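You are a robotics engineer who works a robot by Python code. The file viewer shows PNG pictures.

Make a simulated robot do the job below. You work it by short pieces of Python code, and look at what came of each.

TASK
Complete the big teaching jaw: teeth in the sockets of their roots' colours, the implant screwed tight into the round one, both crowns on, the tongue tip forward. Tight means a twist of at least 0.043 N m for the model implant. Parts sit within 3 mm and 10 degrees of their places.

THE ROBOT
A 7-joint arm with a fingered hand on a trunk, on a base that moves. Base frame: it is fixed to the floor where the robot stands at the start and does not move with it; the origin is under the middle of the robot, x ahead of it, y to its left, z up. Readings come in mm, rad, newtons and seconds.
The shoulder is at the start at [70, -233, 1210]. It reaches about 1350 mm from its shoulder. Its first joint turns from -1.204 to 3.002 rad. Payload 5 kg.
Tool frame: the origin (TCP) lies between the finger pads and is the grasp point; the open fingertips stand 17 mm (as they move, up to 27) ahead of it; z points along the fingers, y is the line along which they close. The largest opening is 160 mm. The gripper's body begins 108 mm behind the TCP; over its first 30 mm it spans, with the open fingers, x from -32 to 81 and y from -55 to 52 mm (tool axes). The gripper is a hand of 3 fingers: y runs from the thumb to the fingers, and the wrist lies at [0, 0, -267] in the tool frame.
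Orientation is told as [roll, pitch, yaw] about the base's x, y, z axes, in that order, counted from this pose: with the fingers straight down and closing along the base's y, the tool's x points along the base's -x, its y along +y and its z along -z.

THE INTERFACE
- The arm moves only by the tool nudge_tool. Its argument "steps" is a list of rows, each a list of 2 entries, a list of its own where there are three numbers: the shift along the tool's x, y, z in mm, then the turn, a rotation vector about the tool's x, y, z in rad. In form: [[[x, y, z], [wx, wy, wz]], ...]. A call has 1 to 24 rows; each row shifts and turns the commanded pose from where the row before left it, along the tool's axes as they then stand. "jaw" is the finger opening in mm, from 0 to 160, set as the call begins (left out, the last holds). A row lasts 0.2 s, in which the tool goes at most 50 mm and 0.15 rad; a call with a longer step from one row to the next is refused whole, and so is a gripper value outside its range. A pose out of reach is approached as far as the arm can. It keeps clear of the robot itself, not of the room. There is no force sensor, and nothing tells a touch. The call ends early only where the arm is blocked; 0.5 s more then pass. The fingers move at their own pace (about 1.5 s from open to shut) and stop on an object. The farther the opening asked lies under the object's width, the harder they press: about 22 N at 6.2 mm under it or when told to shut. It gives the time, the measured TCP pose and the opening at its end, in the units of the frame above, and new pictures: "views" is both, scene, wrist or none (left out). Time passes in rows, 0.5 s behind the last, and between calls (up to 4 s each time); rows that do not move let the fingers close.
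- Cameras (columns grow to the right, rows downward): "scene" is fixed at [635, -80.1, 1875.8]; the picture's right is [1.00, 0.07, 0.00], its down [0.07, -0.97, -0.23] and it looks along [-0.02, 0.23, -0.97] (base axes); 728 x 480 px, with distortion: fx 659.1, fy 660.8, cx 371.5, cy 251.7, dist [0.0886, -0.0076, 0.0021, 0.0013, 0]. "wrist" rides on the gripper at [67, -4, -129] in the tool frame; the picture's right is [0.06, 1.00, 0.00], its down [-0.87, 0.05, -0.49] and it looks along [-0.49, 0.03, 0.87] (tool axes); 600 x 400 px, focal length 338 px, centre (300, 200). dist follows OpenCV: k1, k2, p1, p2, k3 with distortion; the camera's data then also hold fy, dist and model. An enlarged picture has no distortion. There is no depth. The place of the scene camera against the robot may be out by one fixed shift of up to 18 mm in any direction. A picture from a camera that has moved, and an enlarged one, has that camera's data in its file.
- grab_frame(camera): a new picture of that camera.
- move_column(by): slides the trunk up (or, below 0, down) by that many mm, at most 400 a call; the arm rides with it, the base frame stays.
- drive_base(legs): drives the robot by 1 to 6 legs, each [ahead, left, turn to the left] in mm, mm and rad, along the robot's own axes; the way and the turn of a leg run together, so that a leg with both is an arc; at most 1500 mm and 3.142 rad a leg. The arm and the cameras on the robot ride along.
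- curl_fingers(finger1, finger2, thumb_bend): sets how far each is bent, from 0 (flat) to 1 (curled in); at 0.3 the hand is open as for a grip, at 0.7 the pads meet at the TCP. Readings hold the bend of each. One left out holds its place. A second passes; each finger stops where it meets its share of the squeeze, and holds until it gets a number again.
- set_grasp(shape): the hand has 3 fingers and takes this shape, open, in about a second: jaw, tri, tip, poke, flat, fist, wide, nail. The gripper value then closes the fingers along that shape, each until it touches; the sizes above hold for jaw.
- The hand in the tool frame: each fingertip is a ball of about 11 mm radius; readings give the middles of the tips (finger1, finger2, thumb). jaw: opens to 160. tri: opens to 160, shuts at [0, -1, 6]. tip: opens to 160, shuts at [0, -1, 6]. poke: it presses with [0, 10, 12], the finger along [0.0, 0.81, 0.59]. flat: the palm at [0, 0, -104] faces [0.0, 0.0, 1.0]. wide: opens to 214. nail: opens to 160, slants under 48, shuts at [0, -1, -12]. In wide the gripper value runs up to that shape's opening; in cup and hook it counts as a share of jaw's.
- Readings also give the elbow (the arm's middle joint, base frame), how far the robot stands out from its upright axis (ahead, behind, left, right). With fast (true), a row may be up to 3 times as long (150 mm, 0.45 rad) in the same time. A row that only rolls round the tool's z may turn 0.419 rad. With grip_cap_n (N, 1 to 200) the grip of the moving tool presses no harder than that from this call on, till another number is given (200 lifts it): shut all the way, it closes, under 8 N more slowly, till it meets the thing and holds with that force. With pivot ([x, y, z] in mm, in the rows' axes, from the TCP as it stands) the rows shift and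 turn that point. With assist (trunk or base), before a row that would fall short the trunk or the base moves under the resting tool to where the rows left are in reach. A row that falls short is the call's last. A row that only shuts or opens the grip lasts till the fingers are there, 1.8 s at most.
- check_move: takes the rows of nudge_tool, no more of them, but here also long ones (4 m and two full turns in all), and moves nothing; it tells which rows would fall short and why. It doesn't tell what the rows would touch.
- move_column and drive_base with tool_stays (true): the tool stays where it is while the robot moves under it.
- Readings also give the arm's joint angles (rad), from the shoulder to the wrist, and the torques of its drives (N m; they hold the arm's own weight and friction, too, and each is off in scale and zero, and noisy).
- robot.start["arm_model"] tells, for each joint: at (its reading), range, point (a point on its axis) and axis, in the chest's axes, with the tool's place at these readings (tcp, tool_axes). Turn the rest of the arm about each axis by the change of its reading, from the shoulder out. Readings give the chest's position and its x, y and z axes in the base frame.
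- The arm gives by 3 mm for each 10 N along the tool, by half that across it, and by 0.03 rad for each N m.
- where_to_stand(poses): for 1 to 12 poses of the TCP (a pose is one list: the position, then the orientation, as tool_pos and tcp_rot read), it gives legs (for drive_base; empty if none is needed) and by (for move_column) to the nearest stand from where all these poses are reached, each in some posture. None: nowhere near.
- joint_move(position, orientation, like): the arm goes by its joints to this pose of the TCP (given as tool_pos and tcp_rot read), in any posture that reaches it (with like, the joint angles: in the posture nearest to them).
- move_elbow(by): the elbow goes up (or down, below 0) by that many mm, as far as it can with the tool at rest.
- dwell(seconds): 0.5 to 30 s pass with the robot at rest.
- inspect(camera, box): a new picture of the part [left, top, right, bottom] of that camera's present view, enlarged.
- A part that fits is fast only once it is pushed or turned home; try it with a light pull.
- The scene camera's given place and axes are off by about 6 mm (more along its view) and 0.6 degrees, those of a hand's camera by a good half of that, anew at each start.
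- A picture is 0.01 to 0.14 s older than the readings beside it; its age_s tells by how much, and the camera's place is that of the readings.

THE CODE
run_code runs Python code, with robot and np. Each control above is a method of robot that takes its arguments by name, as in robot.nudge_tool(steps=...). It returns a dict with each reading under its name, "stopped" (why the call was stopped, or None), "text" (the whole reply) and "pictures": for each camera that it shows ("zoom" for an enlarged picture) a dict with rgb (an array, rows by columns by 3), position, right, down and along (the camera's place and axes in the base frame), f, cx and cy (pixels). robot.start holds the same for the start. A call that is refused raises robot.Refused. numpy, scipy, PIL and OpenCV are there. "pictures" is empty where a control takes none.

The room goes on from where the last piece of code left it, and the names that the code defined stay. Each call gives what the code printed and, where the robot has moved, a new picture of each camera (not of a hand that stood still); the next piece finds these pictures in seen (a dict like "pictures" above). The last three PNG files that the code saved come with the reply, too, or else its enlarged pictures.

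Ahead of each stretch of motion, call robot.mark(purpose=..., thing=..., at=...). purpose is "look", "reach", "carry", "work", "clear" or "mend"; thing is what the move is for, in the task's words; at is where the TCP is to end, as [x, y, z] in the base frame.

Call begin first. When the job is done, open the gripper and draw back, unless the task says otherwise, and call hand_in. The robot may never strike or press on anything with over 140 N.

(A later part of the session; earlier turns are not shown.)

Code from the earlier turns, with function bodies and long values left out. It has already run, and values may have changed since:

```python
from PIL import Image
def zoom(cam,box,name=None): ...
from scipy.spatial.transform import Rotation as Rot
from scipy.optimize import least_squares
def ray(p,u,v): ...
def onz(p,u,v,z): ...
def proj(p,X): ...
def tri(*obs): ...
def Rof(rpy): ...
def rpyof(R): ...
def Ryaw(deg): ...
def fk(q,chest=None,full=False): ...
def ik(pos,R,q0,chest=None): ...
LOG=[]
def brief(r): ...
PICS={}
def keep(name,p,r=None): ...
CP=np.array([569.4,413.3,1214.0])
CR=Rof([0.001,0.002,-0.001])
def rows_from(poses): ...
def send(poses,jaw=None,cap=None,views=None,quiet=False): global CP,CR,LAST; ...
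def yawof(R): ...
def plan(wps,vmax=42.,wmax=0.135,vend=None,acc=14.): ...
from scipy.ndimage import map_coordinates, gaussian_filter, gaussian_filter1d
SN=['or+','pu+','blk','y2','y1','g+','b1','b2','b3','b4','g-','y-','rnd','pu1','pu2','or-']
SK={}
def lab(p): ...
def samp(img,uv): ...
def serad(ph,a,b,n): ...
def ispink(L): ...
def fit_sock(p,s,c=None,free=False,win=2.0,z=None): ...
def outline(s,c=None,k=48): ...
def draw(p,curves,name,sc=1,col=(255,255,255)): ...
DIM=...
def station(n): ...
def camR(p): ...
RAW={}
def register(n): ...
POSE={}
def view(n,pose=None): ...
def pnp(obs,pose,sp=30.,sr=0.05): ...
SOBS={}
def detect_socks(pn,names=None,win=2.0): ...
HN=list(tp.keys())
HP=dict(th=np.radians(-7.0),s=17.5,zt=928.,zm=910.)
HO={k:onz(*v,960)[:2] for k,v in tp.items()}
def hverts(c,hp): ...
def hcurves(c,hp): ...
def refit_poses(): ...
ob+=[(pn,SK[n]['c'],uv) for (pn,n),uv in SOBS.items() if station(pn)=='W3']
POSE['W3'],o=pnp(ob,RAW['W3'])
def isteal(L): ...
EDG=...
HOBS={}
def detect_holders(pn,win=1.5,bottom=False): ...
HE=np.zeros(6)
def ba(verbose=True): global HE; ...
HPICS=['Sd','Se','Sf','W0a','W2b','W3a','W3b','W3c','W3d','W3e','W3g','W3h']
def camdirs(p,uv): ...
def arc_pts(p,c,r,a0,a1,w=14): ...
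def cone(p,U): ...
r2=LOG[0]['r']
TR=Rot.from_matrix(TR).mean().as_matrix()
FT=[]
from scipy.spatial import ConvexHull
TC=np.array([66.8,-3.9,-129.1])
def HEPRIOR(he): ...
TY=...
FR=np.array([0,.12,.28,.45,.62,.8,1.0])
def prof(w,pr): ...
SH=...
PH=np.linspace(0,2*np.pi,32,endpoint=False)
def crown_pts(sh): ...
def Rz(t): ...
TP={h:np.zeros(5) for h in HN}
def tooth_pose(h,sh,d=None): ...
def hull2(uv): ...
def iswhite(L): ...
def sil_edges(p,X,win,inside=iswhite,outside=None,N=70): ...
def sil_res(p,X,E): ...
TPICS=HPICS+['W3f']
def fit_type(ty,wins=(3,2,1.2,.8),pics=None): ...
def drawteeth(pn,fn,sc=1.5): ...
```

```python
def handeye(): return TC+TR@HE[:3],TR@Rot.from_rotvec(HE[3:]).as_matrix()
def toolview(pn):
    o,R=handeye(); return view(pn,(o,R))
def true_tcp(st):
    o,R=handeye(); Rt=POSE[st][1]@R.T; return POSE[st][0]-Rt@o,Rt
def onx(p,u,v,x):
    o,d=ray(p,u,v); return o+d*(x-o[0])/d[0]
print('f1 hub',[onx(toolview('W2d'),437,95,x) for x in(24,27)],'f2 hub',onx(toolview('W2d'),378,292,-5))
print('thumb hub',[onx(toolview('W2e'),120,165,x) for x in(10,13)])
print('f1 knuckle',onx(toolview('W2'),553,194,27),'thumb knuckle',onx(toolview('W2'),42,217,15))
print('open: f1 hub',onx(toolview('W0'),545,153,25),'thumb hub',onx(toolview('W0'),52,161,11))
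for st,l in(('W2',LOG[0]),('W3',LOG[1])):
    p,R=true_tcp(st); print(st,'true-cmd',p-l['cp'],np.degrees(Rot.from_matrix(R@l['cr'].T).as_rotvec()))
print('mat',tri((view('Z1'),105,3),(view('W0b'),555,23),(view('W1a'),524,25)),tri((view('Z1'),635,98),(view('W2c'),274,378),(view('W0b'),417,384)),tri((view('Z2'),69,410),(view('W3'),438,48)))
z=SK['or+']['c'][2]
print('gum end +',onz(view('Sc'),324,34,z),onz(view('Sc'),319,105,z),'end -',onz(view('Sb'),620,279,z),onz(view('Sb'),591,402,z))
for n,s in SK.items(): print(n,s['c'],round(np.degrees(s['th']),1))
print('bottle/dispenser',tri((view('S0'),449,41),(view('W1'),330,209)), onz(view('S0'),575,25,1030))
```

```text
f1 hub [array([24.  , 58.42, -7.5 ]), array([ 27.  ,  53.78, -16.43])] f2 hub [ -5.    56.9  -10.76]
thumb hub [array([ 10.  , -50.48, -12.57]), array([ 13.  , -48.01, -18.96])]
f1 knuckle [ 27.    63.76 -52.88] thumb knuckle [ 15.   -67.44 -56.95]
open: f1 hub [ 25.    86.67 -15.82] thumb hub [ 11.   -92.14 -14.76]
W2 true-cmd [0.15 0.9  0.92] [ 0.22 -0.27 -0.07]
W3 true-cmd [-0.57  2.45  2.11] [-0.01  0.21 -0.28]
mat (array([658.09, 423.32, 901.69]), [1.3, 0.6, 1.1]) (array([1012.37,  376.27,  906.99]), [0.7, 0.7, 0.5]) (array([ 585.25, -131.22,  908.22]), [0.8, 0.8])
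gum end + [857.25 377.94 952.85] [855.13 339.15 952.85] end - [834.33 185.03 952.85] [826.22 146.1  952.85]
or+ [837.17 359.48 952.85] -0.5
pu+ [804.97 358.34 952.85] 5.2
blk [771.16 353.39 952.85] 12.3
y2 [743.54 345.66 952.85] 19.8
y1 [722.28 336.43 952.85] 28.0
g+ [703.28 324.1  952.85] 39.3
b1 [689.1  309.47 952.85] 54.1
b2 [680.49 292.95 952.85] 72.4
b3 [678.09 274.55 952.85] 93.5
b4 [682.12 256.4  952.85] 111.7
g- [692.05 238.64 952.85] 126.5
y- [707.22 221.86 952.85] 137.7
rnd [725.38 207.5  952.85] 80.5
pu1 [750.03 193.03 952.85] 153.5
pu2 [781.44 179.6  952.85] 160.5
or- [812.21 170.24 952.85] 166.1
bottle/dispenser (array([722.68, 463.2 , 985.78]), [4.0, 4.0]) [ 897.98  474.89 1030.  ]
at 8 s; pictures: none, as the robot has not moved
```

```python
OFFS=[]
def add_off(st,l=None):
    l=l or LOG[-1]; p,R=true_tcp(st); OFFS.append((l['cp'].copy(),yawof(l['cr']),p-l['cp'],Rot.from_matrix(R@l['cr'].T).as_rotvec(),st)); return p,R
add_off('W2',LOG[0]); add_off('W3',LOG[1])
def off(p,yaw):
    w=np.array([1/(np.sum((o[0]-p)**2)+(1.5*((o[1]-yaw+180)%360-180))**2+30**2)**2 for o in OFFS]); w/=w.sum()
    return sum(a*o[2] for a,o in zip(w,OFFS)),sum(a*o[3] for a,o in zip(w,OFFS))
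def cmd(p,R):
    p=np.array(p,float); dp,dr=off(p,yawof(R)); return p-dp,Rot.from_rotvec(-dr).as_matrix()@R
GY=np.degrees(HP['th'])+90
Rg=Ryaw(GY); pg=np.r_[HO['D2'],957.3]-Rg@[0,0.6,0]
robot.mark(purpose='reach',thing='orange-rooted tooth',at=[float(x) for x in pg])
a=cmd(pg,Rg)
r=send(plan([(a[0]+[0,0,32],a[1]),a],vmax=22,acc=6),jaw=33); print(r['fingertips'],r['joint torques'])
```

```text
t 10.2 n 7 cmd [ 689.74 -100.66  955.2 ] err [-1.24  0.36  0.5 ] rot err [ 0.02 -0.03  0.05] w 33.2 stop None
[[15.3, 27.3, 6.0], [-15.3, 26.9, 6.4], [0.0, -27.5, 4.7]] [33.4, -14.12, 12.22, -3.27, 0.12, -0.65, -0.38]
at 10 s; pictures: scene, wrist
```

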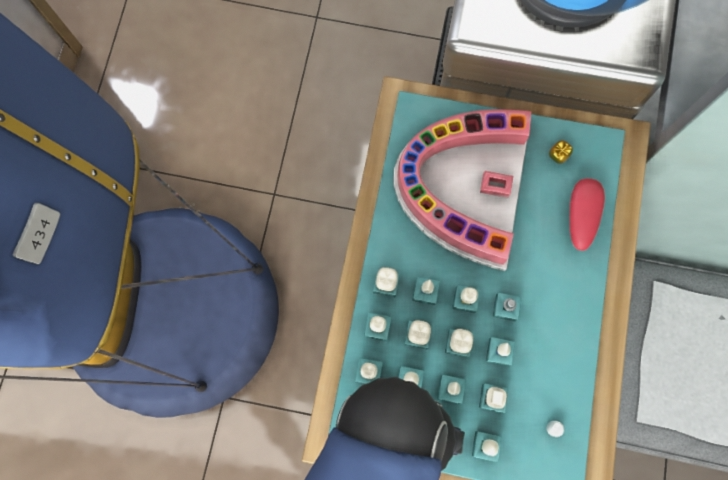

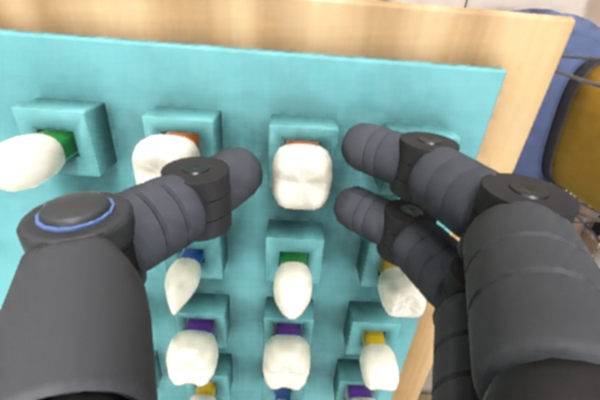

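```python
NST=[4]
GONE=set(); PLACED={}
def snap(boxes):
    st='W%d'%NST[0]; NST[0]+=1; names=[]
    for i,b in enumerate(boxes):
        n=st+'abcdefghij'[i]; keep(n,zoom('wrist',b)); register(n); names.append(n)
    o,R=RAW[st]; POSE[st]=(o+R@HE[:3],R@Rot.from_rotvec(HE[3:]).as_matrix()); SLOG[st]=LOG[-1]
    return st,names
SLOG={}
def locate(st,names,skip=(),wins=(2.5,1.2,.8),holders=True,verbose=True):
    o0,R0_=RAW[st]; pri=(o0+R0_@HE[:3],R0_@Rot.from_rotvec(HE[3:]).as_matrix())
    def mk(x): return pri[0]+x[:3],Rot.from_rotvec(x[3:]).as_matrix()@pri[1]
    x=np.zeros(6)
    for win in wins:
        T=[];So=[];Ho=[]
        for pn in names:
            p=view(pn); Hh,W=p['rgb'].shape[:2]
            for k in [k for k in SOBS if k[0]==pn]: del SOBS[k]
            detect_socks(pn,[n for n in SN if n not in PLACED],win=max(win,1.2))
            so=[(SK[n]['c'],uv) for (a,n),uv in SOBS.items() if a==pn]
            if so: So.append((pn,np.array([s[0] for s in so]),np.array([s[1] for s in so])))
            if holders and detect_holders(pn,win):
                h=HOBS[pn]; X=np.array([(lambda V:V[o[1]]+(V[o[2]]-V[o[1]])*o[3])(hverts(HO[o[0]],HP)) for o in h])
                Ho.append((pn,X,np.array([o[4] for o in h]),np.array([o[5] for o in h]),np.array([o[6] for o in h])))
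            XS=[]
            for h,ty in TY.items():
                if h in GONE or h in skip: continue
                o,R=tooth_pose(h,SH[ty]); XS.append(crown_pts(SH[ty])@R.T+o)
            for X in XS:
                if (X.mean(0)-p['position'])@p['along']<40: continue
                uv=proj(p,X.mean(0))[0]
                if 0<uv[0]<W and 0<uv[1]<Hh:
                    E,mp=sil_edges(p,X,win,N=40)
                    if len(E)>8: T.append((pn,X,E,mp))
        def res(x,split=False):
            P=mk(x); r=[np.zeros(0)]
            for pn,X,uv in So: p=view(pn,P); r.append(((proj(p,X)-uv)*(((X-P[0])@p['along'])/p['f'])[:,None]).ravel()/0.08)
            for pn,X,uv,nr,mp in Ho: r.append(((proj(view(pn,P),X)-uv)*nr).sum(1)*mp/0.35)
            for pn,X,E,mp in T: r.append(sil_res(view(pn,P),X,E)*mp/0.35)
            r=np.concatenate(r)
            if split: return r
            return np.r_[np.sign(r)*np.sqrt(2*(np.sqrt(1+r*r)-1)),x[:3]/1.0,x[3:]/0.003]
        o=least_squares(res,x,x_scale=[1,1,1,.003,.003,.003],max_nfev=15); x=o.x; POSE[st]=mk(x)
    r=res(x,True); p,R=true_tcp(st); l=SLOG[st]
    if verbose: print(st,'socks',sum(len(s[1]) for s in So),'hold',sum(len(h[1]) for h in Ho),'teeth',len(T),'med',np.median(np.abs(r)).round(2) if len(r) else None,'vs reading',x[:3],np.degrees(x[3:]),'\n   TCP',p,np.degrees(rpyof(R)),'true-cmd',p-l['cp'],np.degrees(Rot.from_matrix(R@l['cr'].T).as_rotvec()))
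    return p,R
st,nm=snap([[0,90,230,243],[225,95,385,215],[150,215,430,400],[240,210,350,330]])
p,R=locate(st,nm); add_off(st)
o,Rt=tooth_pose('D2',SH['or']); print('tooth base in tool',R.T@(o-p))
drawteeth(nm[1],'a.png',1); drawteeth(nm[2],'b.png',1); Image.fromarray(PICS[nm[0]]['rgb']).save('c.png')
```

```text
W4 socks 0 hold 145 teeth 10 med 0.29 vs reading [ 0.13  0.88 -0.26] [-0.1  -0.05 -0.07] 
   TCP [688.94 -99.38 956.49] [-0.26  0.03 83.1 ] true-cmd [-0.79  1.28  1.29] [-0.07 -0.05  0.07]
tooth base in tool [-1.33  0.52 19.31]
at 10 s; pictures: a.png, b.png, c.png
```

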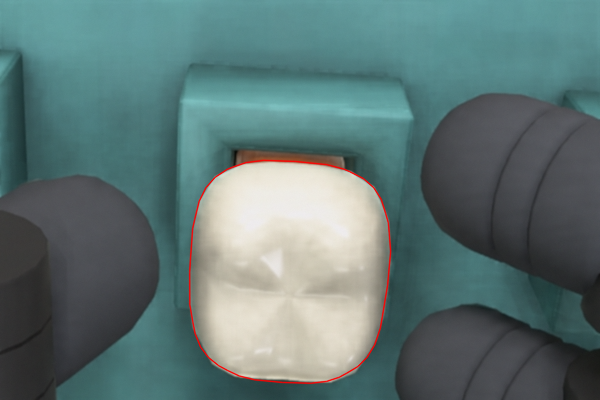

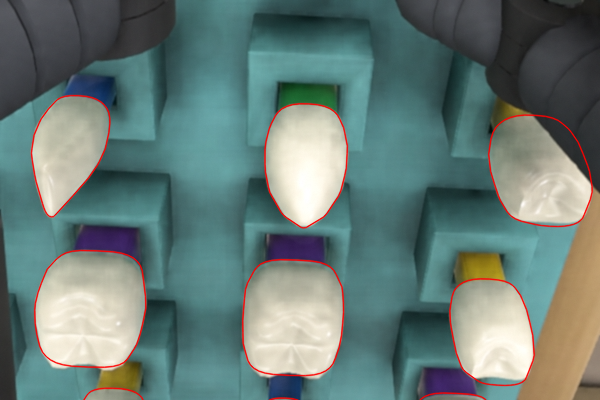

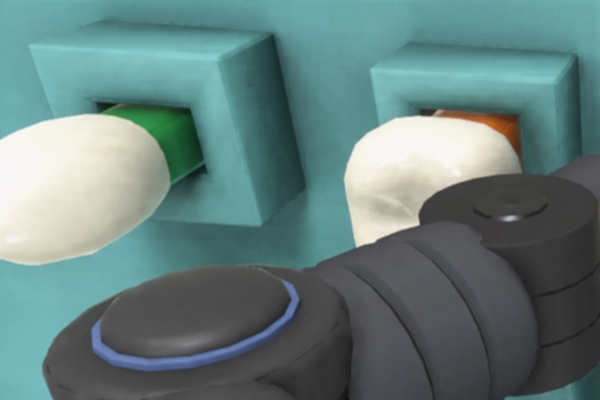

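```python
robot.mark(purpose='reach',thing='orange-rooted tooth',at=[float(x) for x in pg])
r=send([(CP.copy(),CR.copy())],jaw=0); print(r['fingertips'],r['bend'],r['joint torques'])
st5,nm5=snap([[0,90,230,243],[225,95,385,215],[150,215,430,400]])
robot.mark(purpose='carry',thing='orange-rooted tooth',at=[float(CP[0]),float(CP[1]),1020.])
r=send(plan([(CP+[0,0,64],CR)],vmax=25,acc=7)); print(r['fingertips'],r['bend'],r['joint torques'])
st6,nm6=snap([[235,100,375,215],[150,60,430,260]])
Image.fromarray(PICS[nm5[1]]['rgb']).save('a.png'); Image.fromarray(PICS[nm6[0]]['rgb']).save('b.png')
```

```text
t 11.3 n 1 cmd [ 689.74 -100.66  955.2 ] err [-1.34  0.56  0.7 ] rot err [ 0.02 -0.03  0.05] w 16.9 stop None
[[15.2, 18.2, 6.0], [-14.7, 19.7, 5.9], [0.2, -20.6, 5.3]] [0.66, 0.65, 0.66] [33.04, -13.76, 12.62, -3.0, 0.19, -0.59, -0.44]
t 12.9 n 6 cmd [ 689.74 -100.66 1019.2 ] err [-0.34  0.46  1.5 ] rot err [ 0.02 -0.03  0.05] w 17.5 stop None
[[15.4, 17.9, 5.8], [-14.7, 19.7, 5.9], [-0.1, -20.8, 4.0]] [0.66, 0.66, 0.66] [31.69, -15.3, 12.87, -4.9, 0.05, -0.62, -0.44]
at 13 s; pictures: scene, wrist, a.png, b.png
```

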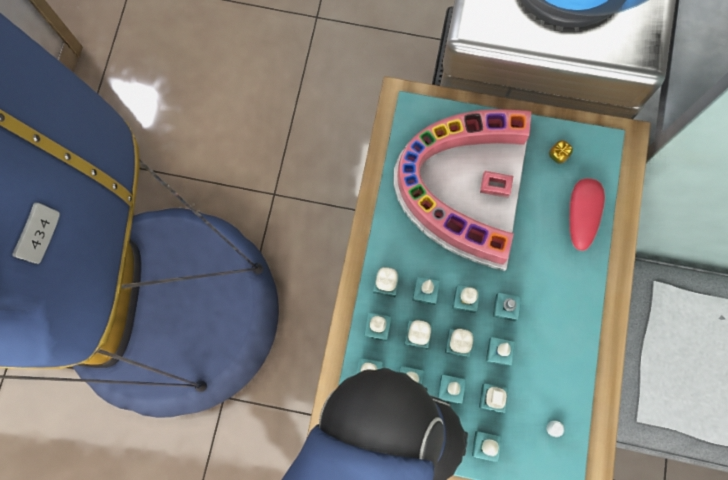

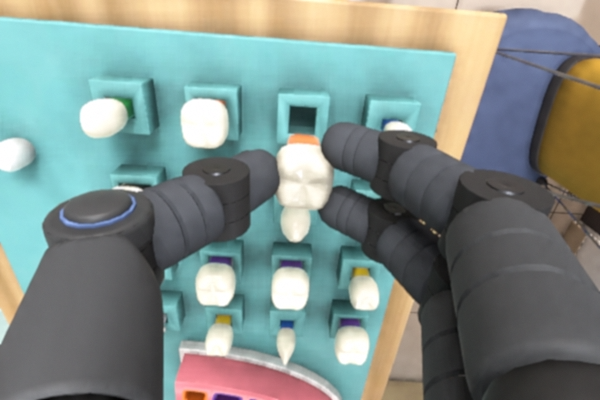

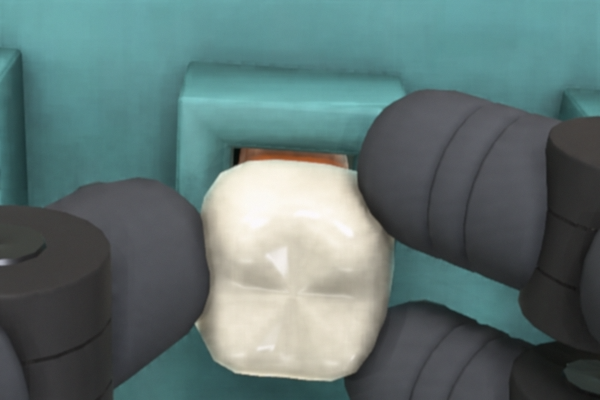

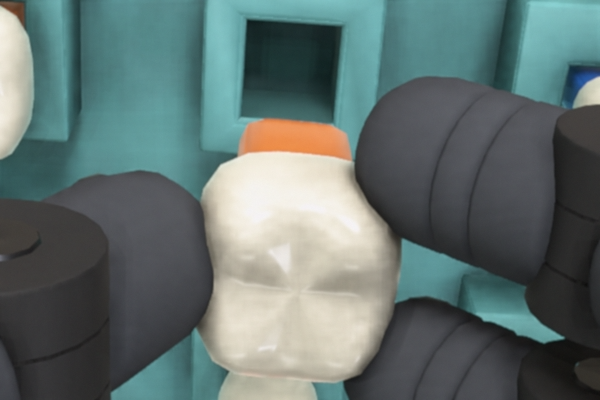

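```python
GONE.add('D2')
locate(st5,nm5); p6,R6=locate(st6,nm6); add_off(st6)
TPICS+=nm
GONE.discard('D2')
SH['y']['H']=23.; SH['pu']['H']=21.
for ty in SH:
    sh=SH[ty]
    if ty in('y','pu'): sh['a']=sh['a'].max()*np.array([.82,.92,.98,1,1,.96,.8]); sh['b']=sh['b'].max()*np.array([.82,.92,.98,1,1,.95,.8]); sh['z0']=938.
    fit_type(ty,wins=(2,1.2,.8))
GONE.add('D2')
drawteeth(nm[2],'a.png',1.5)
big=zoom('wrist',[268,120,340,168]); keep(st6+'z',big); Image.fromarray(big['rgb']).save('b.png')
```

```text
W5 socks 0 hold 92 teeth 8 med 0.3 vs reading [-0.04  0.97 -0.14] [-0.11 -0.07 -0.08] 
   TCP [688.85 -99.14 956.78] [-0.3   0.05 83.11] true-cmd [-0.89  1.52  1.58] [-0.1  -0.08  0.08]
W6 socks 0 hold 62 teeth 3 med 0.29 vs reading [1.49 0.94 0.22] [ 0.09 -0.13 -0.04] 
   TCP [ 689.91  -98.96 1021.19] [-0.21 -0.07 83.12] true-cmd [0.17 1.7  1.99] [ 0.04 -0.01  0.09]
pu z0 938.0 H 19.1 n 3.24 a [13.07 14.81 15.73 15.94 16.13 15.85 14.74] b [13.17 13.77 14.89 14.97 14.91 14.5  13.16] med 0.09887541507924458
   A1 [-0.15  0.3 ] [0.18 1.36 0.53]
   B2 [0.11 0.06] [-0.34  0.18 -0.39]
   B3 [0.04 0.03] [-0.34 -0.11 -0.13]
or z0 937.3 H 20.7 n 3.13 a [10.98 12.74 13.85 14.05 14.   13.51 11.43] b [10.29 12.12 13.44 13.51 13.34 12.61 10.5 ] med 0.04795546214321636
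   D2 [0.12 0.15] [-0.29  0.62 -0.12]
   D3 [0.14 0.18] [-0.3   0.51 -0.38]
y z0 938.7 H 20.8 n 2.52 a [ 8.96  9.82 10.45 10.59 10.65 10.41  8.72] b [10.18 10.91 11.47 11.47 11.34 11.08 10.4 ] med 0.08109831045063688
   A3 [0.17 0.26] [ 1.3   1.35 -0.42]
   B1 [-0.24  0.26] [-0.24  1.56  1.03]
   C1 [-0.2  0.1] [0.48 0.77 0.62]
g z0 938.7 H 29.9 n 2.46 a [ 8.64  9.49  9.93 10.1   9.83  8.27  3.09] b [ 9.12 10.04 10.57 10.24  9.14  6.43  2.58] med 0.04932389732184137
   C2 [ 0.02 -0.26] [-0.07 -0.48  0.19]
   D4 [0.07 0.14] [-0.9   0.19  0.53]
b z0 938.6 H 26.6 n 2.50 a [7.08 7.76 8.26 8.32 8.16 8.37 7.99] b [7.51 8.09 8.52 8.21 7.11 4.85 1.8 ] med 0.05841100195844384
   A2 [0.04 0.17] [0.13 0.71 0.27]
   B4 [ 0.03 -0.  ] [-0.51  0.55 -0.27]
   C3 [-0.   -0.07] [-0.32  0.25  0.14]
   D1 [-0.11  0.06] [-0.34 -0.53 -0.06]
at 13 s; pictures: a.png, b.png
```

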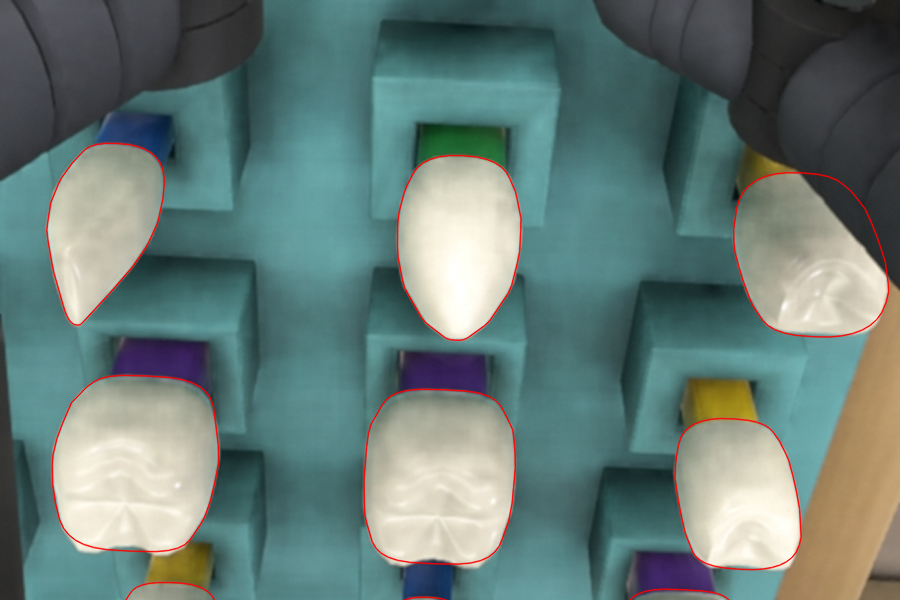

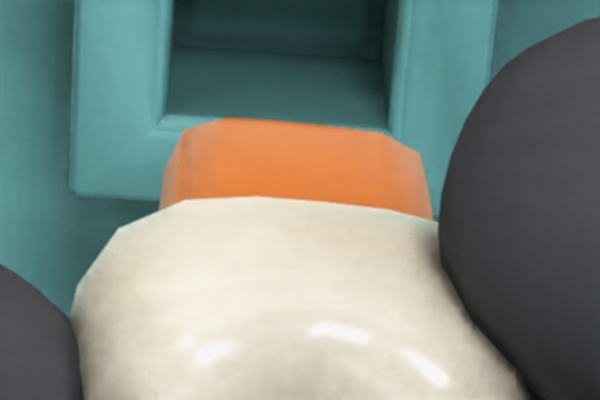

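```python
RT={'or':dict(ra=8.4,rb=7.9,hue=(35,75)),'pu':dict(ra=10.9,rb=8.9,hue=(295,330)),'blk':dict(ra=8.9,rb=10.9,hue=None),'y':dict(ra=7.05,rb=6.35,hue=(75,110)),'g':dict(ra=5.5,rb=7.45,hue=(125,160)),'b':dict(ra=4.1,rb=5.55,hue=(255,300))}
RG=dict(Ls=21.,Lr=28.,t=2.5,ch=1.2)
def root_pts(rt,g=None):
    g=g or RG; out=[]
    for z,a,b in((0,rt['ra'],rt['rb']),(-g['Ls'],rt['ra'],rt['rb']),(-g['Lr'],rt['ra']-g['t'],rt['rb']-g['t'])):
        c=g['ch']*(a/rt['ra'])
        out+=[[sx*x,sy*y,z] for sx in(-1,1) for sy in(-1,1) for x,y in((a,b-c),(a-c,b))]
    return np.array(out)
def huefn(rt):
    def f(L):
        if rt['hue'] is None: return (L[...,0]<30)&(np.hypot(L[...,1],L[...,2])<8)
        h=np.degrees(np.arctan2(L[...,2],L[...,1]))%360; return (h>rt['hue'][0])&(h<rt['hue'][1])&(np.hypot(L[...,1],L[...,2])>24)
    return f
def isfinger(L): return (L[...,0]<48)&(np.hypot(L[...,1],L[...,2])<11)
def held_edges(p,ty,o,R,win):
    C=crown_pts(SH[ty])@R.T+o; fr=huefn(RT[ty]); Q=root_pts(RT[ty])@R.T+o
    Ec,mp=sil_edges(p,C,win,N=120)
    Er,mr=sil_edges(p,Q,win,inside=fr,outside=lambda S:~fr(S)&~iswhite(S)&~isfinger(S),N=160)
    if len(Er): Er=Er[sil_res(p,C,Er)*mp>0.6]
    return Ec,mp,Er,mr
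def fit_held(names,ty,o0,R0_,freeroot=False,wins=(2.5,1.2,.7),sig=(1.5,1.5,.7,.05,.05,.05),show='a.png'):
    """pose of the held tooth in the tool frame"""
    x=np.zeros(6); rt=RT[ty]
    def mk(x): return o0+x[:3],Rot.from_rotvec(x[3:6]).as_matrix()@R0_
    for win in wins:
        ob=[(toolview(pn),)+held_edges(toolview(pn),ty,*mk(x),win) for pn in names]
        def res(y):
            o,R=mk(y); r=[]; g=dict(RG); r2=dict(rt)
            if freeroot: g.update(Ls=y[6],Lr=y[7],t=y[8]); r2.update(rb=y[9])
            for p,Ec,mp,Er,mr in ob:
                if len(Ec): r.append(sil_res(p,crown_pts(SH[ty])@R.T+o,Ec)*mp/0.25)
                if len(Er): r.append(sil_res(p,root_pts(r2,g)@R.T+o,Er)*mr/0.15)
            r=np.concatenate(r); r=np.sign(r)*np.sqrt(2*(np.sqrt(1+r*r)-1))
            return np.r_[r,y[:6]/sig,(y[6:]-[21,28,2.5,rt['rb']])/[3,1,1,.5] if freeroot else []]
        y0=np.r_[x[:6],[RG['Ls'],RG['Lr'],RG['t'],rt['rb']] if freeroot else []]
        s=least_squares(res,y0,x_scale=np.r_[1,1,1,.03,.03,.03,np.ones(len(y0)-6)],max_nfev=20); x=s.x[:6]
        if freeroot: RG.update(Ls=s.x[6],Lr=s.x[7],t=s.x[8]); rt['rb']=s.x[9]
    o,R=mk(x); tip=o+R@[0,0,-RG['Lr']]
    print('held',ty,'base',o,'tip',tip,'moved',x[:3],np.degrees(x[3:6]),'pts',[(len(b[1]),len(b[3])) for b in ob],'med',np.median(np.abs(s.fun)).round(2))
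    if show:
        p=toolview(names[0]); cv=[]
        for X in(crown_pts(SH[ty])@R.T+o,root_pts(rt)@R.T+o): v=ConvexHull(proj(p,X)).vertices; cv.append(X[np.r_[v,v[0]]])
        draw(p,cv,show,1.3,col=(255,0,0))
    return o,R
def expected_in_hand(h,st):
    p,R=true_tcp(st); o,Rt=tooth_pose(h,SH[TY[h]]); return R.T@(o-p),R.T@Rt
e=expected_in_hand('D2',st5); print(e)
e5=fit_held([nm5[1]],'or',*e,show='b.png',sig=(1.5,1.5,.3,.02,.02,.05))
HELD=fit_held([nm6[0],st6+'z'],'or',*e5,freeroot=True,sig=(1.5,1.5,.5,.03,.02,.05)); print(RG,RT['or'])
```

```text
(array([-1.15,  0.39, 19.51]), array([[-1.  , -0.01,  0.01],
       [-0.01,  1.  , -0.  ],
       [-0.01, -0.  , -1.  ]]))
held or base [-1.93  0.54 19.18] tip [-4.47 -0.41 47.05] moved [-0.78  0.15 -0.33] [ 2.15 -4.54  1.29] pts [(52, 18)] med 0.37
held or base [-1.41  1.34 18.46] tip [-2.67  1.33 46.44] moved [ 0.52  0.8  -0.72] [-1.97  2.6   0.34] pts [(42, 47), (29, 43)] med 0.46
{'Ls': np.float64(27.275013880611297), 'Lr': np.float64(28.0), 't': np.float64(2.5), 'ch': 1.2} {'ra': 8.4, 'rb': np.float64(7.938720909250879), 'hue': (35, 75)}
at 13 s; pictures: b.png, a.png
```

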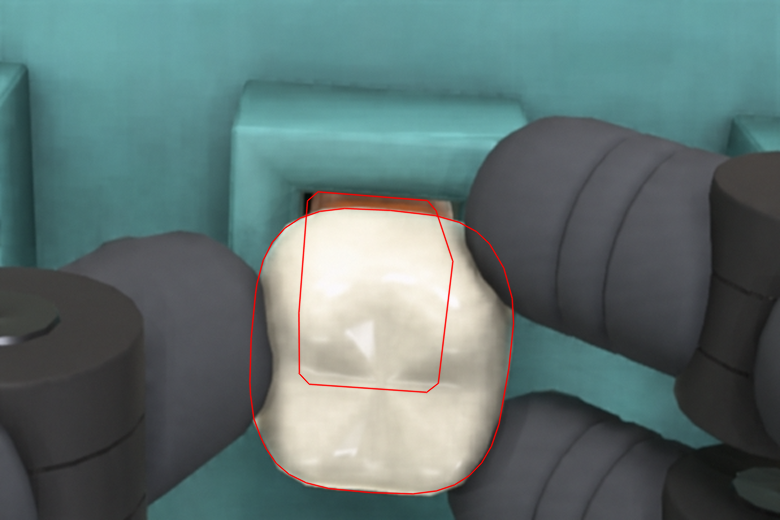

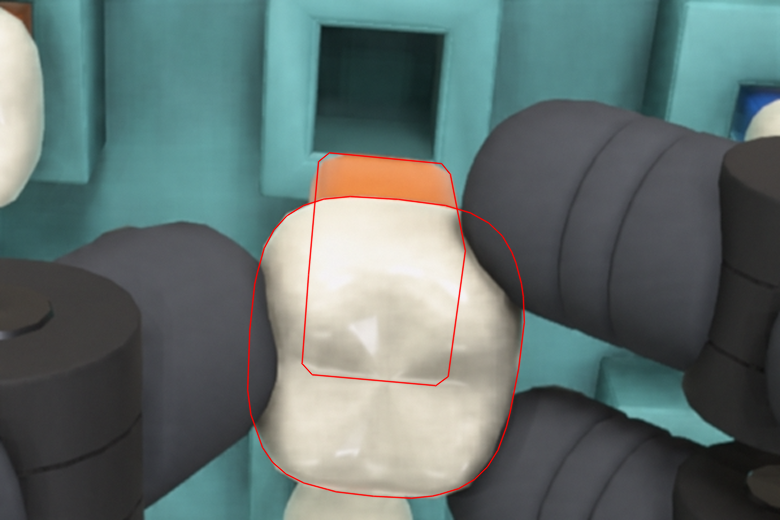

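```python
RG=dict(Ls=26.,Lr=28.,t=4.5)
def root_pts(rt,g=None):
    g=g or RG; n=g['t']; ph=np.linspace(0,2*np.pi,32,endpoint=False)
    cs=np.sign(np.cos(ph))*np.abs(np.cos(ph))**(2/n); sn=np.sign(np.sin(ph))*np.abs(np.sin(ph))**(2/n)
    return np.concatenate([np.c_[rt['ra']*cs,rt['rb']*sn,np.full(32,z)] for z in(0,-g['Ls'])])
def huefn(rt):
    def f(L):
        if rt['hue'] is None: return (L[...,0]<30)&(np.hypot(L[...,1],L[...,2])<8)
        h=np.degrees(np.arctan2(L[...,2],L[...,1]))%360; return (h>rt['hue'][0])&(h<rt['hue'][1])&(np.hypot(L[...,1],L[...,2])>16)
    return f
def fit_held(names,ty,o0,R0_,freeroot=False,wins=(2.5,1.2,.7),sig=(1.5,1.5,.7,.05,.05,.05),show='a.png',useroot=True):
    """pose of the held tooth in the tool frame; rotations are about the grip point"""
    x=np.zeros(6); rt=RT[ty]; piv=np.array([o0[0],o0[1],6.])
    def mk(x):
        Q=Rot.from_rotvec(x[3:6]).as_matrix(); return piv+Q@(o0-piv)+x[:3],Q@R0_
    for win in wins:
        ob=[(toolview(pn),)+held_edges(toolview(pn),ty,*mk(x),win) for pn in names]
        def res(y):
            o,R=mk(y); r=[]; g=dict(RG); r2=dict(rt)
            if freeroot: g.update(Ls=y[6],t=y[7]); r2.update(rb=y[8])
            for p,Ec,mp,Er,mr in ob:
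                if len(Ec): r.append(sil_res(p,crown_pts(SH[ty])@R.T+o,Ec)*mp/0.25)
                if len(Er) and useroot: r.append(sil_res(p,root_pts(r2,g)@R.T+o,Er)*mr/0.15)
            r=np.concatenate(r); r=np.sign(r)*np.sqrt(2*(np.sqrt(1+r*r)-1))
            return np.r_[r,y[:6]/sig,(y[6:]-[26,4.5,rt['rb']])/[3,1,.7] if freeroot else []]
        y0=np.r_[x[:6],[RG['Ls'],RG['t'],rt['rb']] if freeroot else []]
        s=least_squares(res,y0,x_scale=np.r_[1,1,1,.03,.03,.03,np.ones(len(y0)-6)],max_nfev=20); x=s.x[:6]
        if freeroot: RG.update(Ls=s.x[6],t=s.x[7]); rt['rb']=s.x[8]
    o,R=mk(x); tip=o+R@[0,0,-RG['Lr']]
    print('held',ty,'base',o,'tip',tip,'moved',x[:3],np.degrees(x[3:6]),'pts',[(len(b[1]),len(b[3])) for b in ob],'med',np.median(np.abs(s.fun)).round(2))
    if show:
        p=toolview(names[0]); cv=[]
        for X in(crown_pts(SH[ty])@R.T+o,root_pts(rt)@R.T+o): v=ConvexHull(proj(p,X)).vertices; cv.append(X[np.r_[v,v[0]]])
        draw(p,cv,show,1.3,col=(255,0,0))
    return o,R
TP['D2'][2:]=0
e=expected_in_hand('D2',st5)
e4=fit_held([nm[1]],'or',*expected_in_hand('D2',st),show=None,useroot=False,sig=(1.5,1.5,.3,.02,.02,.05))
e5=fit_held([nm5[1]],'or',*e,show=None,useroot=False,sig=(1.5,1.5,.3,.02,.02,.05))
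e6=fit_held([nm6[0],st6+'z'],'or',*e,show=None,useroot=False,sig=(1.5,1.5,.3,.02,.02,.05))
HELD=fit_held([st6+'z',nm6[0]],'or',*e,freeroot=True,sig=(1.5,1.5,.3,.03,.01,.05)); print(RG,RT['or'])
def drawroots(pn,fn,sc=1.5):
    p=view(pn); cv=[]
    for h,ty in TY.items():
        o,R=tooth_pose(h,SH[ty]); X=root_pts(RT[ty],dict(RG,Ls=SH[ty]['z0']-HP['zt']))@R.T+o; v=ConvexHull(proj(p,X)).vertices; cv.append(X[np.r_[v,v[0]]])
    draw(p,cv,fn,sc,col=(255,255,255))
drawroots(nm[0],'b.png'); drawroots('W3e','c.png')
```

```text
held or base [-1.33  0.48 19.1 ] tip [-1.61  0.46 47.1 ] moved [ 0.16  0.05 -0.12] [ 0.29 -0.53  0.52] pts [(85, 0)] med 0.25
held or base [-1.17  0.94 19.47] tip [-1.55  1.02 47.46] moved [ 0.14  0.58 -0.04] [ 0.12 -0.71  1.65] pts [(52, 0)] med 0.31
held or base [-1.29  1.31 19.27] tip [-1.23  1.38 47.27] moved [-0.18  0.96 -0.24] [0.16 0.18 2.11] pts [(41, 30), (29, 25)] med 0.17
held or base [-1.32  1.32 19.26] tip [-1.37  1.4  47.26] moved [-0.16  0.96 -0.24] [ 0.14 -0.04  2.13] pts [(29, 48), (41, 48)] med 0.21
{'Ls': np.float64(23.389965761353047), 'Lr': 28.0, 't': np.float64(4.166395479697308)} {'ra': 8.4, 'rb': np.float64(8.626824209133426), 'hue': (35, 75)}
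at 13 s; pictures: a.png, b.png, c.png
```

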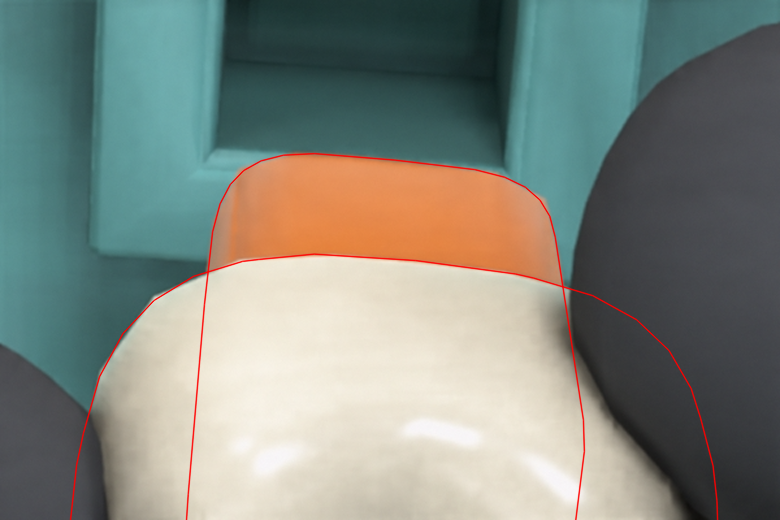

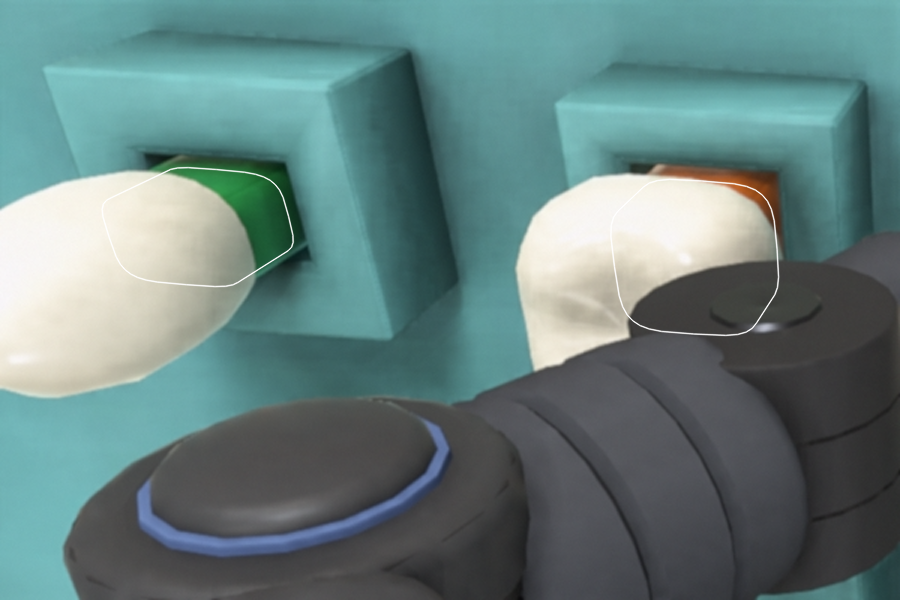

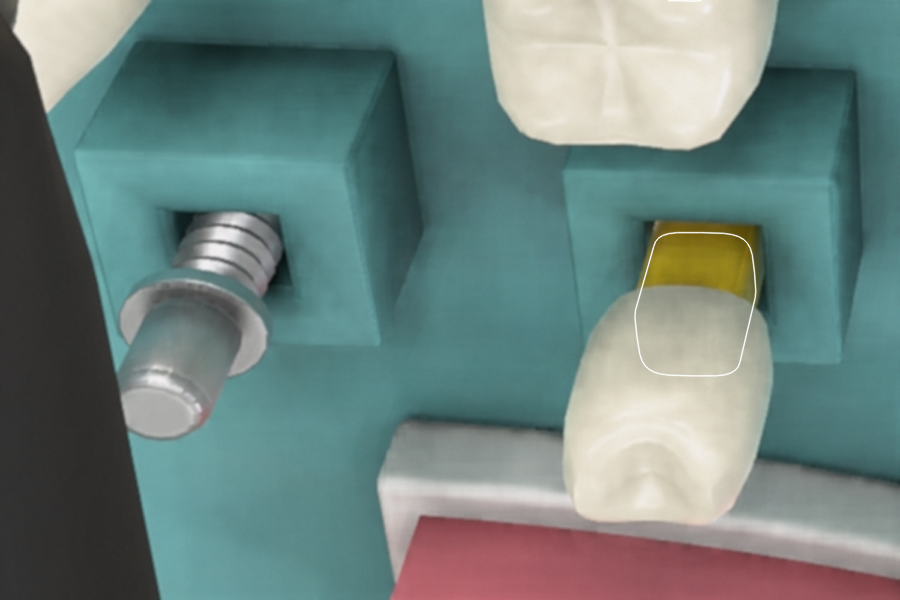

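```python
for k,rt in RT.items():
    rt['ra']+=0.75
    if k!='or': rt['rb']+=0.75
HELD=fit_held([st6+'z',nm6[0]],'or',*e,freeroot=True,sig=(1.5,1.5,.3,.03,.01,.05),show=None); print(RG,RT['or'])
def tool_for(sock,held,h):
    """true tool pose that puts the held tooth's crown base h mm over the socket"""
    s=SK[sock]; R=Rz(s['th'])@held[1].T; return s['c']+[0,0,h]-R@held[0],R
a=cmd(*tool_for('or+',HELD,36))
robot.mark(purpose='carry',thing='orange-rooted tooth',at=[float(x) for x in tool_for('or+',HELD,0)[0]])
mid=(CP+a[0])/2; mid[2]=1038
ps=plan([(mid,Ryaw((yawof(CR)+yawof(a[1]))/2)),a])
print(robot.check_move(steps=rows_from(ps))['text'])
r=send(ps); print(r['joint angles'],r['joint torques'])
```

```text
held or base [-1.32  1.29 19.25] tip [-1.41  1.26 47.25] moved [-0.15  0.97 -0.26] [ 0.34 -0.12  2.23] pts [(29, 46), (42, 46)] med 0.2
{'Ls': np.float64(21.26933402077104), 'Lr': 28.0, 't': np.float64(4.338353123713441)} {'ra': 9.15, 'rb': np.float64(8.55622911749475), 'hue': (35, 75)}
every row is in reach
fingertips at the last pose, as now bent (base frame): [[819.0, 375.0, 1002.0], [849.0, 378.0, 1002.0], [836.0, 338.0, 1004.0]]
t 16.5 n 15 cmd [ 835.95  356.98 1006.94] err [-1.35  0.72 -0.24] rot err [ 0.21  0.15 -0.31] w 17.3 stop None
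[2.068, -0.028, -1.943, 1.494, -1.223, 0.525, 1.485] [45.81, 4.76, 13.59, -5.89, 0.23, -0.48, -0.45]
at 16 s; pictures: scene, wrist
```

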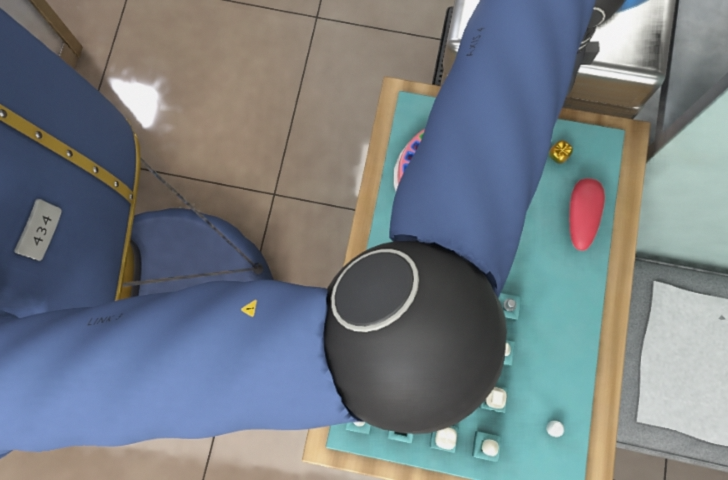

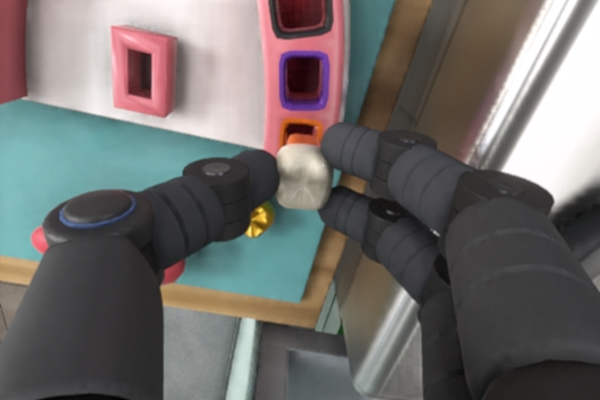

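```python
RIMHUE={'or':RT['or'],'pu':RT['pu'],'bl':RT['blk'],'y':RT['y'],'g':RT['g'],'b':RT['b']}
def rimfn(n):
    if n=='rnd': return lambda L:(np.hypot(L[...,1],L[...,2])<13)&(L[...,0]>35)&(L[...,0]<75)
    if n=='blk': return lambda L:(np.hypot(L[...,1],L[...,2])<13)&(L[...,0]<38)
    return huefn(RIMHUE.get(n[:2],RIMHUE.get(n[0])))
def ispink2(L):
    h=np.degrees(np.arctan2(L[...,2],L[...,1])); C=np.hypot(L[...,1],L[...,2])
    return (h>-8)&(h<30)&(C>15)&(L[...,0]>25)
def rim_edges(p,n,win):
    X=outline(SK[n],k=65)[:-1]
    if ((X-p['position'])@p['along']).min()<40: return np.zeros((0,2)),1
    return sil_edges(p,X,win,inside=rimfn(n),outside=ispink2,N=60)
def rim_res(p,n,E,s=None):
    s=s or SK[n]; d=np.c_[(E[:,0]-p['cx'])/p['f'],(E[:,1]-p['cy'])/p['f'],np.ones(len(E))]@np.array([p['right'],p['down'],p['along']])
    X=p['position']+d*((s['c'][2]-p['position'][2])/d[:,2])[:,None]; v=X[:,:2]-s['c'][:2]
    return np.linalg.norm(v,axis=1)-serad(np.arctan2(v[:,1],v[:,0])-s['th'],s['a'],s['b'],s['n'])
def locate(st,names,skip=(),wins=(2.5,1.2,.7),holders=True,verbose=True,show=None):
    o0,R0_=RAW[st]; pri=(o0+R0_@HE[:3],R0_@Rot.from_rotvec(HE[3:]).as_matrix())
    def mk(x): return pri[0]+x[:3],Rot.from_rotvec(x[3:]).as_matrix()@pri[1]
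    x=np.zeros(6); POSE[st]=pri
    for win in wins:
        T=[];So=[];Ho=[]
        for pn in names:
            p=view(pn); Hh,W=p['rgb'].shape[:2]
            def inview(X,m=0):
                if (X-p['position'])@p['along']<40: return False
                uv=proj(p,X)[0]; return -m<uv[0]<W+m and -m<uv[1]<Hh+m
            for n in SN:
                if n not in PLACED and inview(SK[n]['c'],40):
                    E,mp=rim_edges(p,n,win)
                    if len(E)>7: So.append((pn,n,E))
            if holders and detect_holders(pn,win):
                h=HOBS[pn]; X=np.array([(lambda V:V[o[1]]+(V[o[2]]-V[o[1]])*o[3])(hverts(HO[o[0]],HP)) for o in h])
                Ho.append((pn,X,np.array([o[4] for o in h]),np.array([o[5] for o in h]),np.array([o[6] for o in h])))
            XS=[]
            for h,ty in TY.items():
                if h in GONE or h in skip: continue
                o,R=tooth_pose(h,SH[ty]); XS.append((crown_pts(SH[ty])@R.T+o,0.35))
            for n,v in PLACED.items():
                if v is not None and n not in skip: XS.append((crown_pts(SH[v[0]])@v[2].T+v[1],0.7))
            for X,sg in XS:
                if inview(X.mean(0)):
                    E,mp=sil_edges(p,X,win,N=40)
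                    if len(E)>8: T.append((pn,X,E,mp/sg))
        def res(x,split=False):
            P=mk(x); r=[np.zeros(0)]
            for pn,n,E in So: r.append(rim_res(view(pn,P),n,E)/0.25)
            for pn,X,uv,nr,mp in Ho: r.append(((proj(view(pn,P),X)-uv)*nr).sum(1)*mp/0.35)
            for pn,X,E,mp in T: r.append(sil_res(view(pn,P),X,E)*mp)
            r=np.concatenate(r)
            if split: return r
            return np.r_[np.sign(r)*np.sqrt(2*(np.sqrt(1+r*r)-1)),x[:3]/0.8,x[3:]/0.002]
        o=least_squares(res,x,x_scale=[1,1,1,.003,.003,.003],max_nfev=15); x=o.x; POSE[st]=mk(x)
    r=res(x,True); p,R=true_tcp(st); l=SLOG[st]; EOBS[st]=(So,Ho,T)
    if verbose: print(st,'rims',[(s[1],len(s[2])) for s in So],'hold',sum(len(h[1]) for h in Ho),'teeth',len(T),'med',np.median(np.abs(r)).round(2) if len(r) else None,'vs reading',x[:3],np.degrees(x[3:]),'\n   TCP',p,np.degrees(rpyof(R)),'true-cmd',p-l['cp'],np.degrees(Rot.from_matrix(R@l['cr'].T).as_rotvec()))
    if show: draw(view(names[0]),[outline(s) for s in SK.values()],show,1.3)
    return p,R
EOBS={}
def rel(sock,held,st):
    p,R=true_tcp(st); s=SK[sock]; o=p+R@held[0]; Rt=R@held[1]; Q=Rz(s['th'])
    b=Q.T@(o-s['c']); t=Q.T@(o+Rt@[0,0,-RG['Lr']]-s['c']); e=np.degrees(Rot.from_matrix(Q.T@Rt).as_rotvec())
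    print('  vs socket (along, across, up): base',b,'tip',t,'rot',e); return b,t,e
st,nm=snap([[225,0,385,160],[235,100,375,215],[90,10,230,130],[200,170,330,260]])
p,R=locate(st,nm[:1],holders=False,show='b.png')
HELD=fit_held([nm[1]],'or',*HELD,sig=(1,1,.3,.03,.03,.05),wins=(1.2,.7))
rel('or+',HELD,st); TB=nm[2]; Image.fromarray(PICS[TB]['rgb']).save('c.png')
```

```text
W7 rims [('or+', 32), ('pu+', 60), ('blk', 33)] hold 0 teeth 0 med 0.6 vs reading [ 1.08  0.17 -1.21] [ 0.01 -0.12  0.08] 
   TCP [ 836.77  359.1  1007.07] [0.15 0.19 1.9 ] true-cmd [0.82 2.12 0.13] [ 0.26 -0.17 -0.24]
held or base [-1.36  1.15 19.37] tip [-1.43  1.1  47.37] moved [-0.04 -0.13  0.12] [ 0.05  0.04 -0.05] pts [(46, 36)] med 0.2
  vs socket (along, across, up): base [ 0.85  0.87 34.85] tip [0.82 0.9  6.85] rot [ 0.05  0.05 -0.13]
at 16 s; pictures: b.png, a.png, c.png
```

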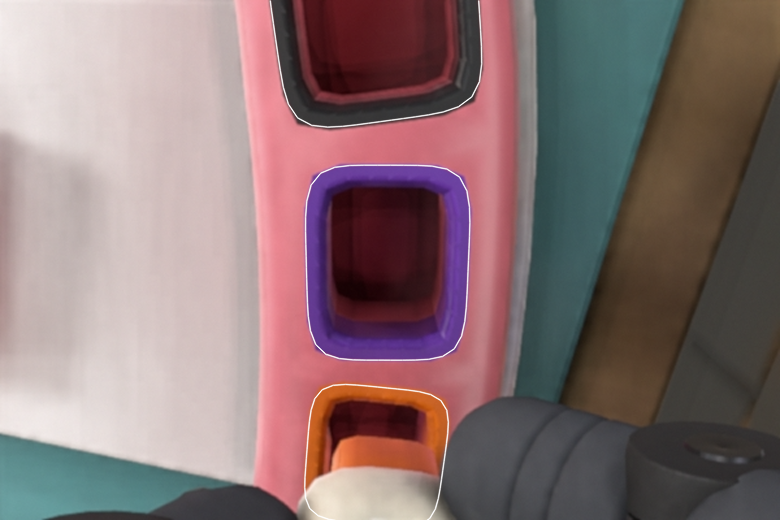

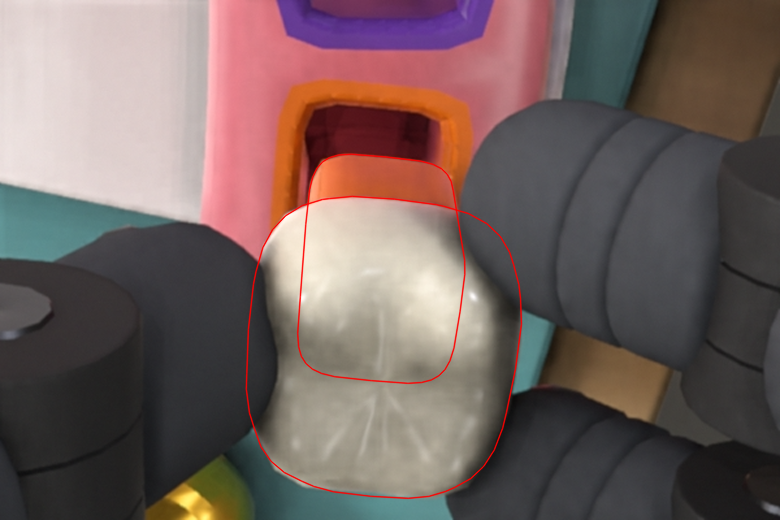

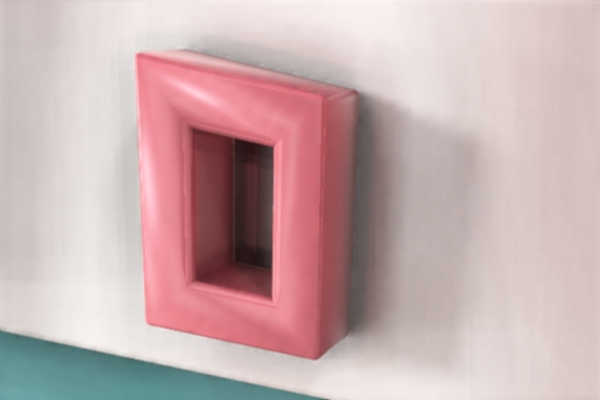

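```python
acc={}
for n,s in SK.items():
    for pn in('Sa','Sb','Sc'):
        f=fit_sock(view(pn),s,free=True)
        if f and f['k']>75: acc.setdefault(n[:2] if n[:2] in DIM else n[0],[]).append((f['a'],f['b'])); s['th']=f['th'] if n!='rnd' else np.radians(145.5)
for k in acc: DIM[k]=tuple(np.mean(acc[k],0))
print({k:np.round(v,2) for k,v in DIM.items()})
for n,s in SK.items(): s['a'],s['b']=DIM.get(n[:2],DIM.get(n[0]))
p,R=locate(st,nm[:1],holders=False); add_off(st); rel('or+',HELD,st)
def cmd_here(p,R,st):
    """command for a true pose, using the offset measured at station st"""
    pt,Rt=true_tcp(st); l=SLOG[st]; return p-(pt-l['cp']),l['cr']@Rt.T@R
a1=cmd_here(*tool_for('or+',HELD,29),st); a2=cmd_here(*tool_for('or+',HELD,12),st)
r=send(plan([a1,a2],vmax=8,acc=4)); print(r['joint torques'])
st,nm=snap([[205,0,405,170],[235,100,375,215]])
p,R=locate(st,nm[:1],holders=False,show='b.png')
H2=fit_held([nm[1]],'or',*HELD,sig=(1,1,.5,.03,.03,.05),wins=(1.2,.7),useroot=False)
rel('or+',H2,st);
```

```text
{'or': array([12.74, 12.23]), 'pu': array([15.22, 13.22]), 'bl': array([13.15, 15.14]), 'y': array([11.31, 10.59]), 'g': array([ 9.74, 11.73]), 'b': array([8.3 , 9.79]), 'rn': array([9.69, 9.69])}
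W7 rims [('or+', 32), ('pu+', 60), ('blk', 33)] hold 0 teeth 0 med 0.19 vs reading [ 1.    0.12 -0.05] [ 0.01 -0.08  0.05] 
   TCP [ 836.6   359.03 1008.19] [0.15 0.24 1.88] true-cmd [0.64 2.05 1.24] [ 0.26 -0.13 -0.26]
  vs socket (along, across, up): base [ 0.66  0.8  35.97] tip [0.61 0.83 7.97] rot [0.05 0.09 0.17]
t 17.9 n 5 cmd [835.25 356.21 982.97] err [-1.85  0.69  2.83] rot err [ 0.05 -0.1  -0.02] w 17.2 stop None
[45.14, 5.21, 12.82, -5.26, 0.13, 0.1, -0.49]
W8 rims [('or+', 19), ('pu+', 60), ('blk', 34)] hold 0 teeth 0 med 0.21 vs reading [ 2.18 -0.19 -0.06] [-0.01 -0.14  0.05] 
   TCP [834.97 357.86 985.58] [-0.22  0.12  1.93] true-cmd [-0.28  1.65  2.61] [-0.05 -0.16 -0.04]
held or base [-1.91  1.15 19.14] tip [-3.11  1.18 47.12] moved [-0.01 -0.03 -0.21] [-0.14 -2.32  0.07] pts [(44, 2)] med 0.33
  vs socket (along, across, up): base [-0.36 -0.48 13.58] tip [  0.78  -0.5  -14.4 ] rot [-0.05 -2.35  0.16]
at 18 s; pictures: scene, wrist, b.png, a.png
```

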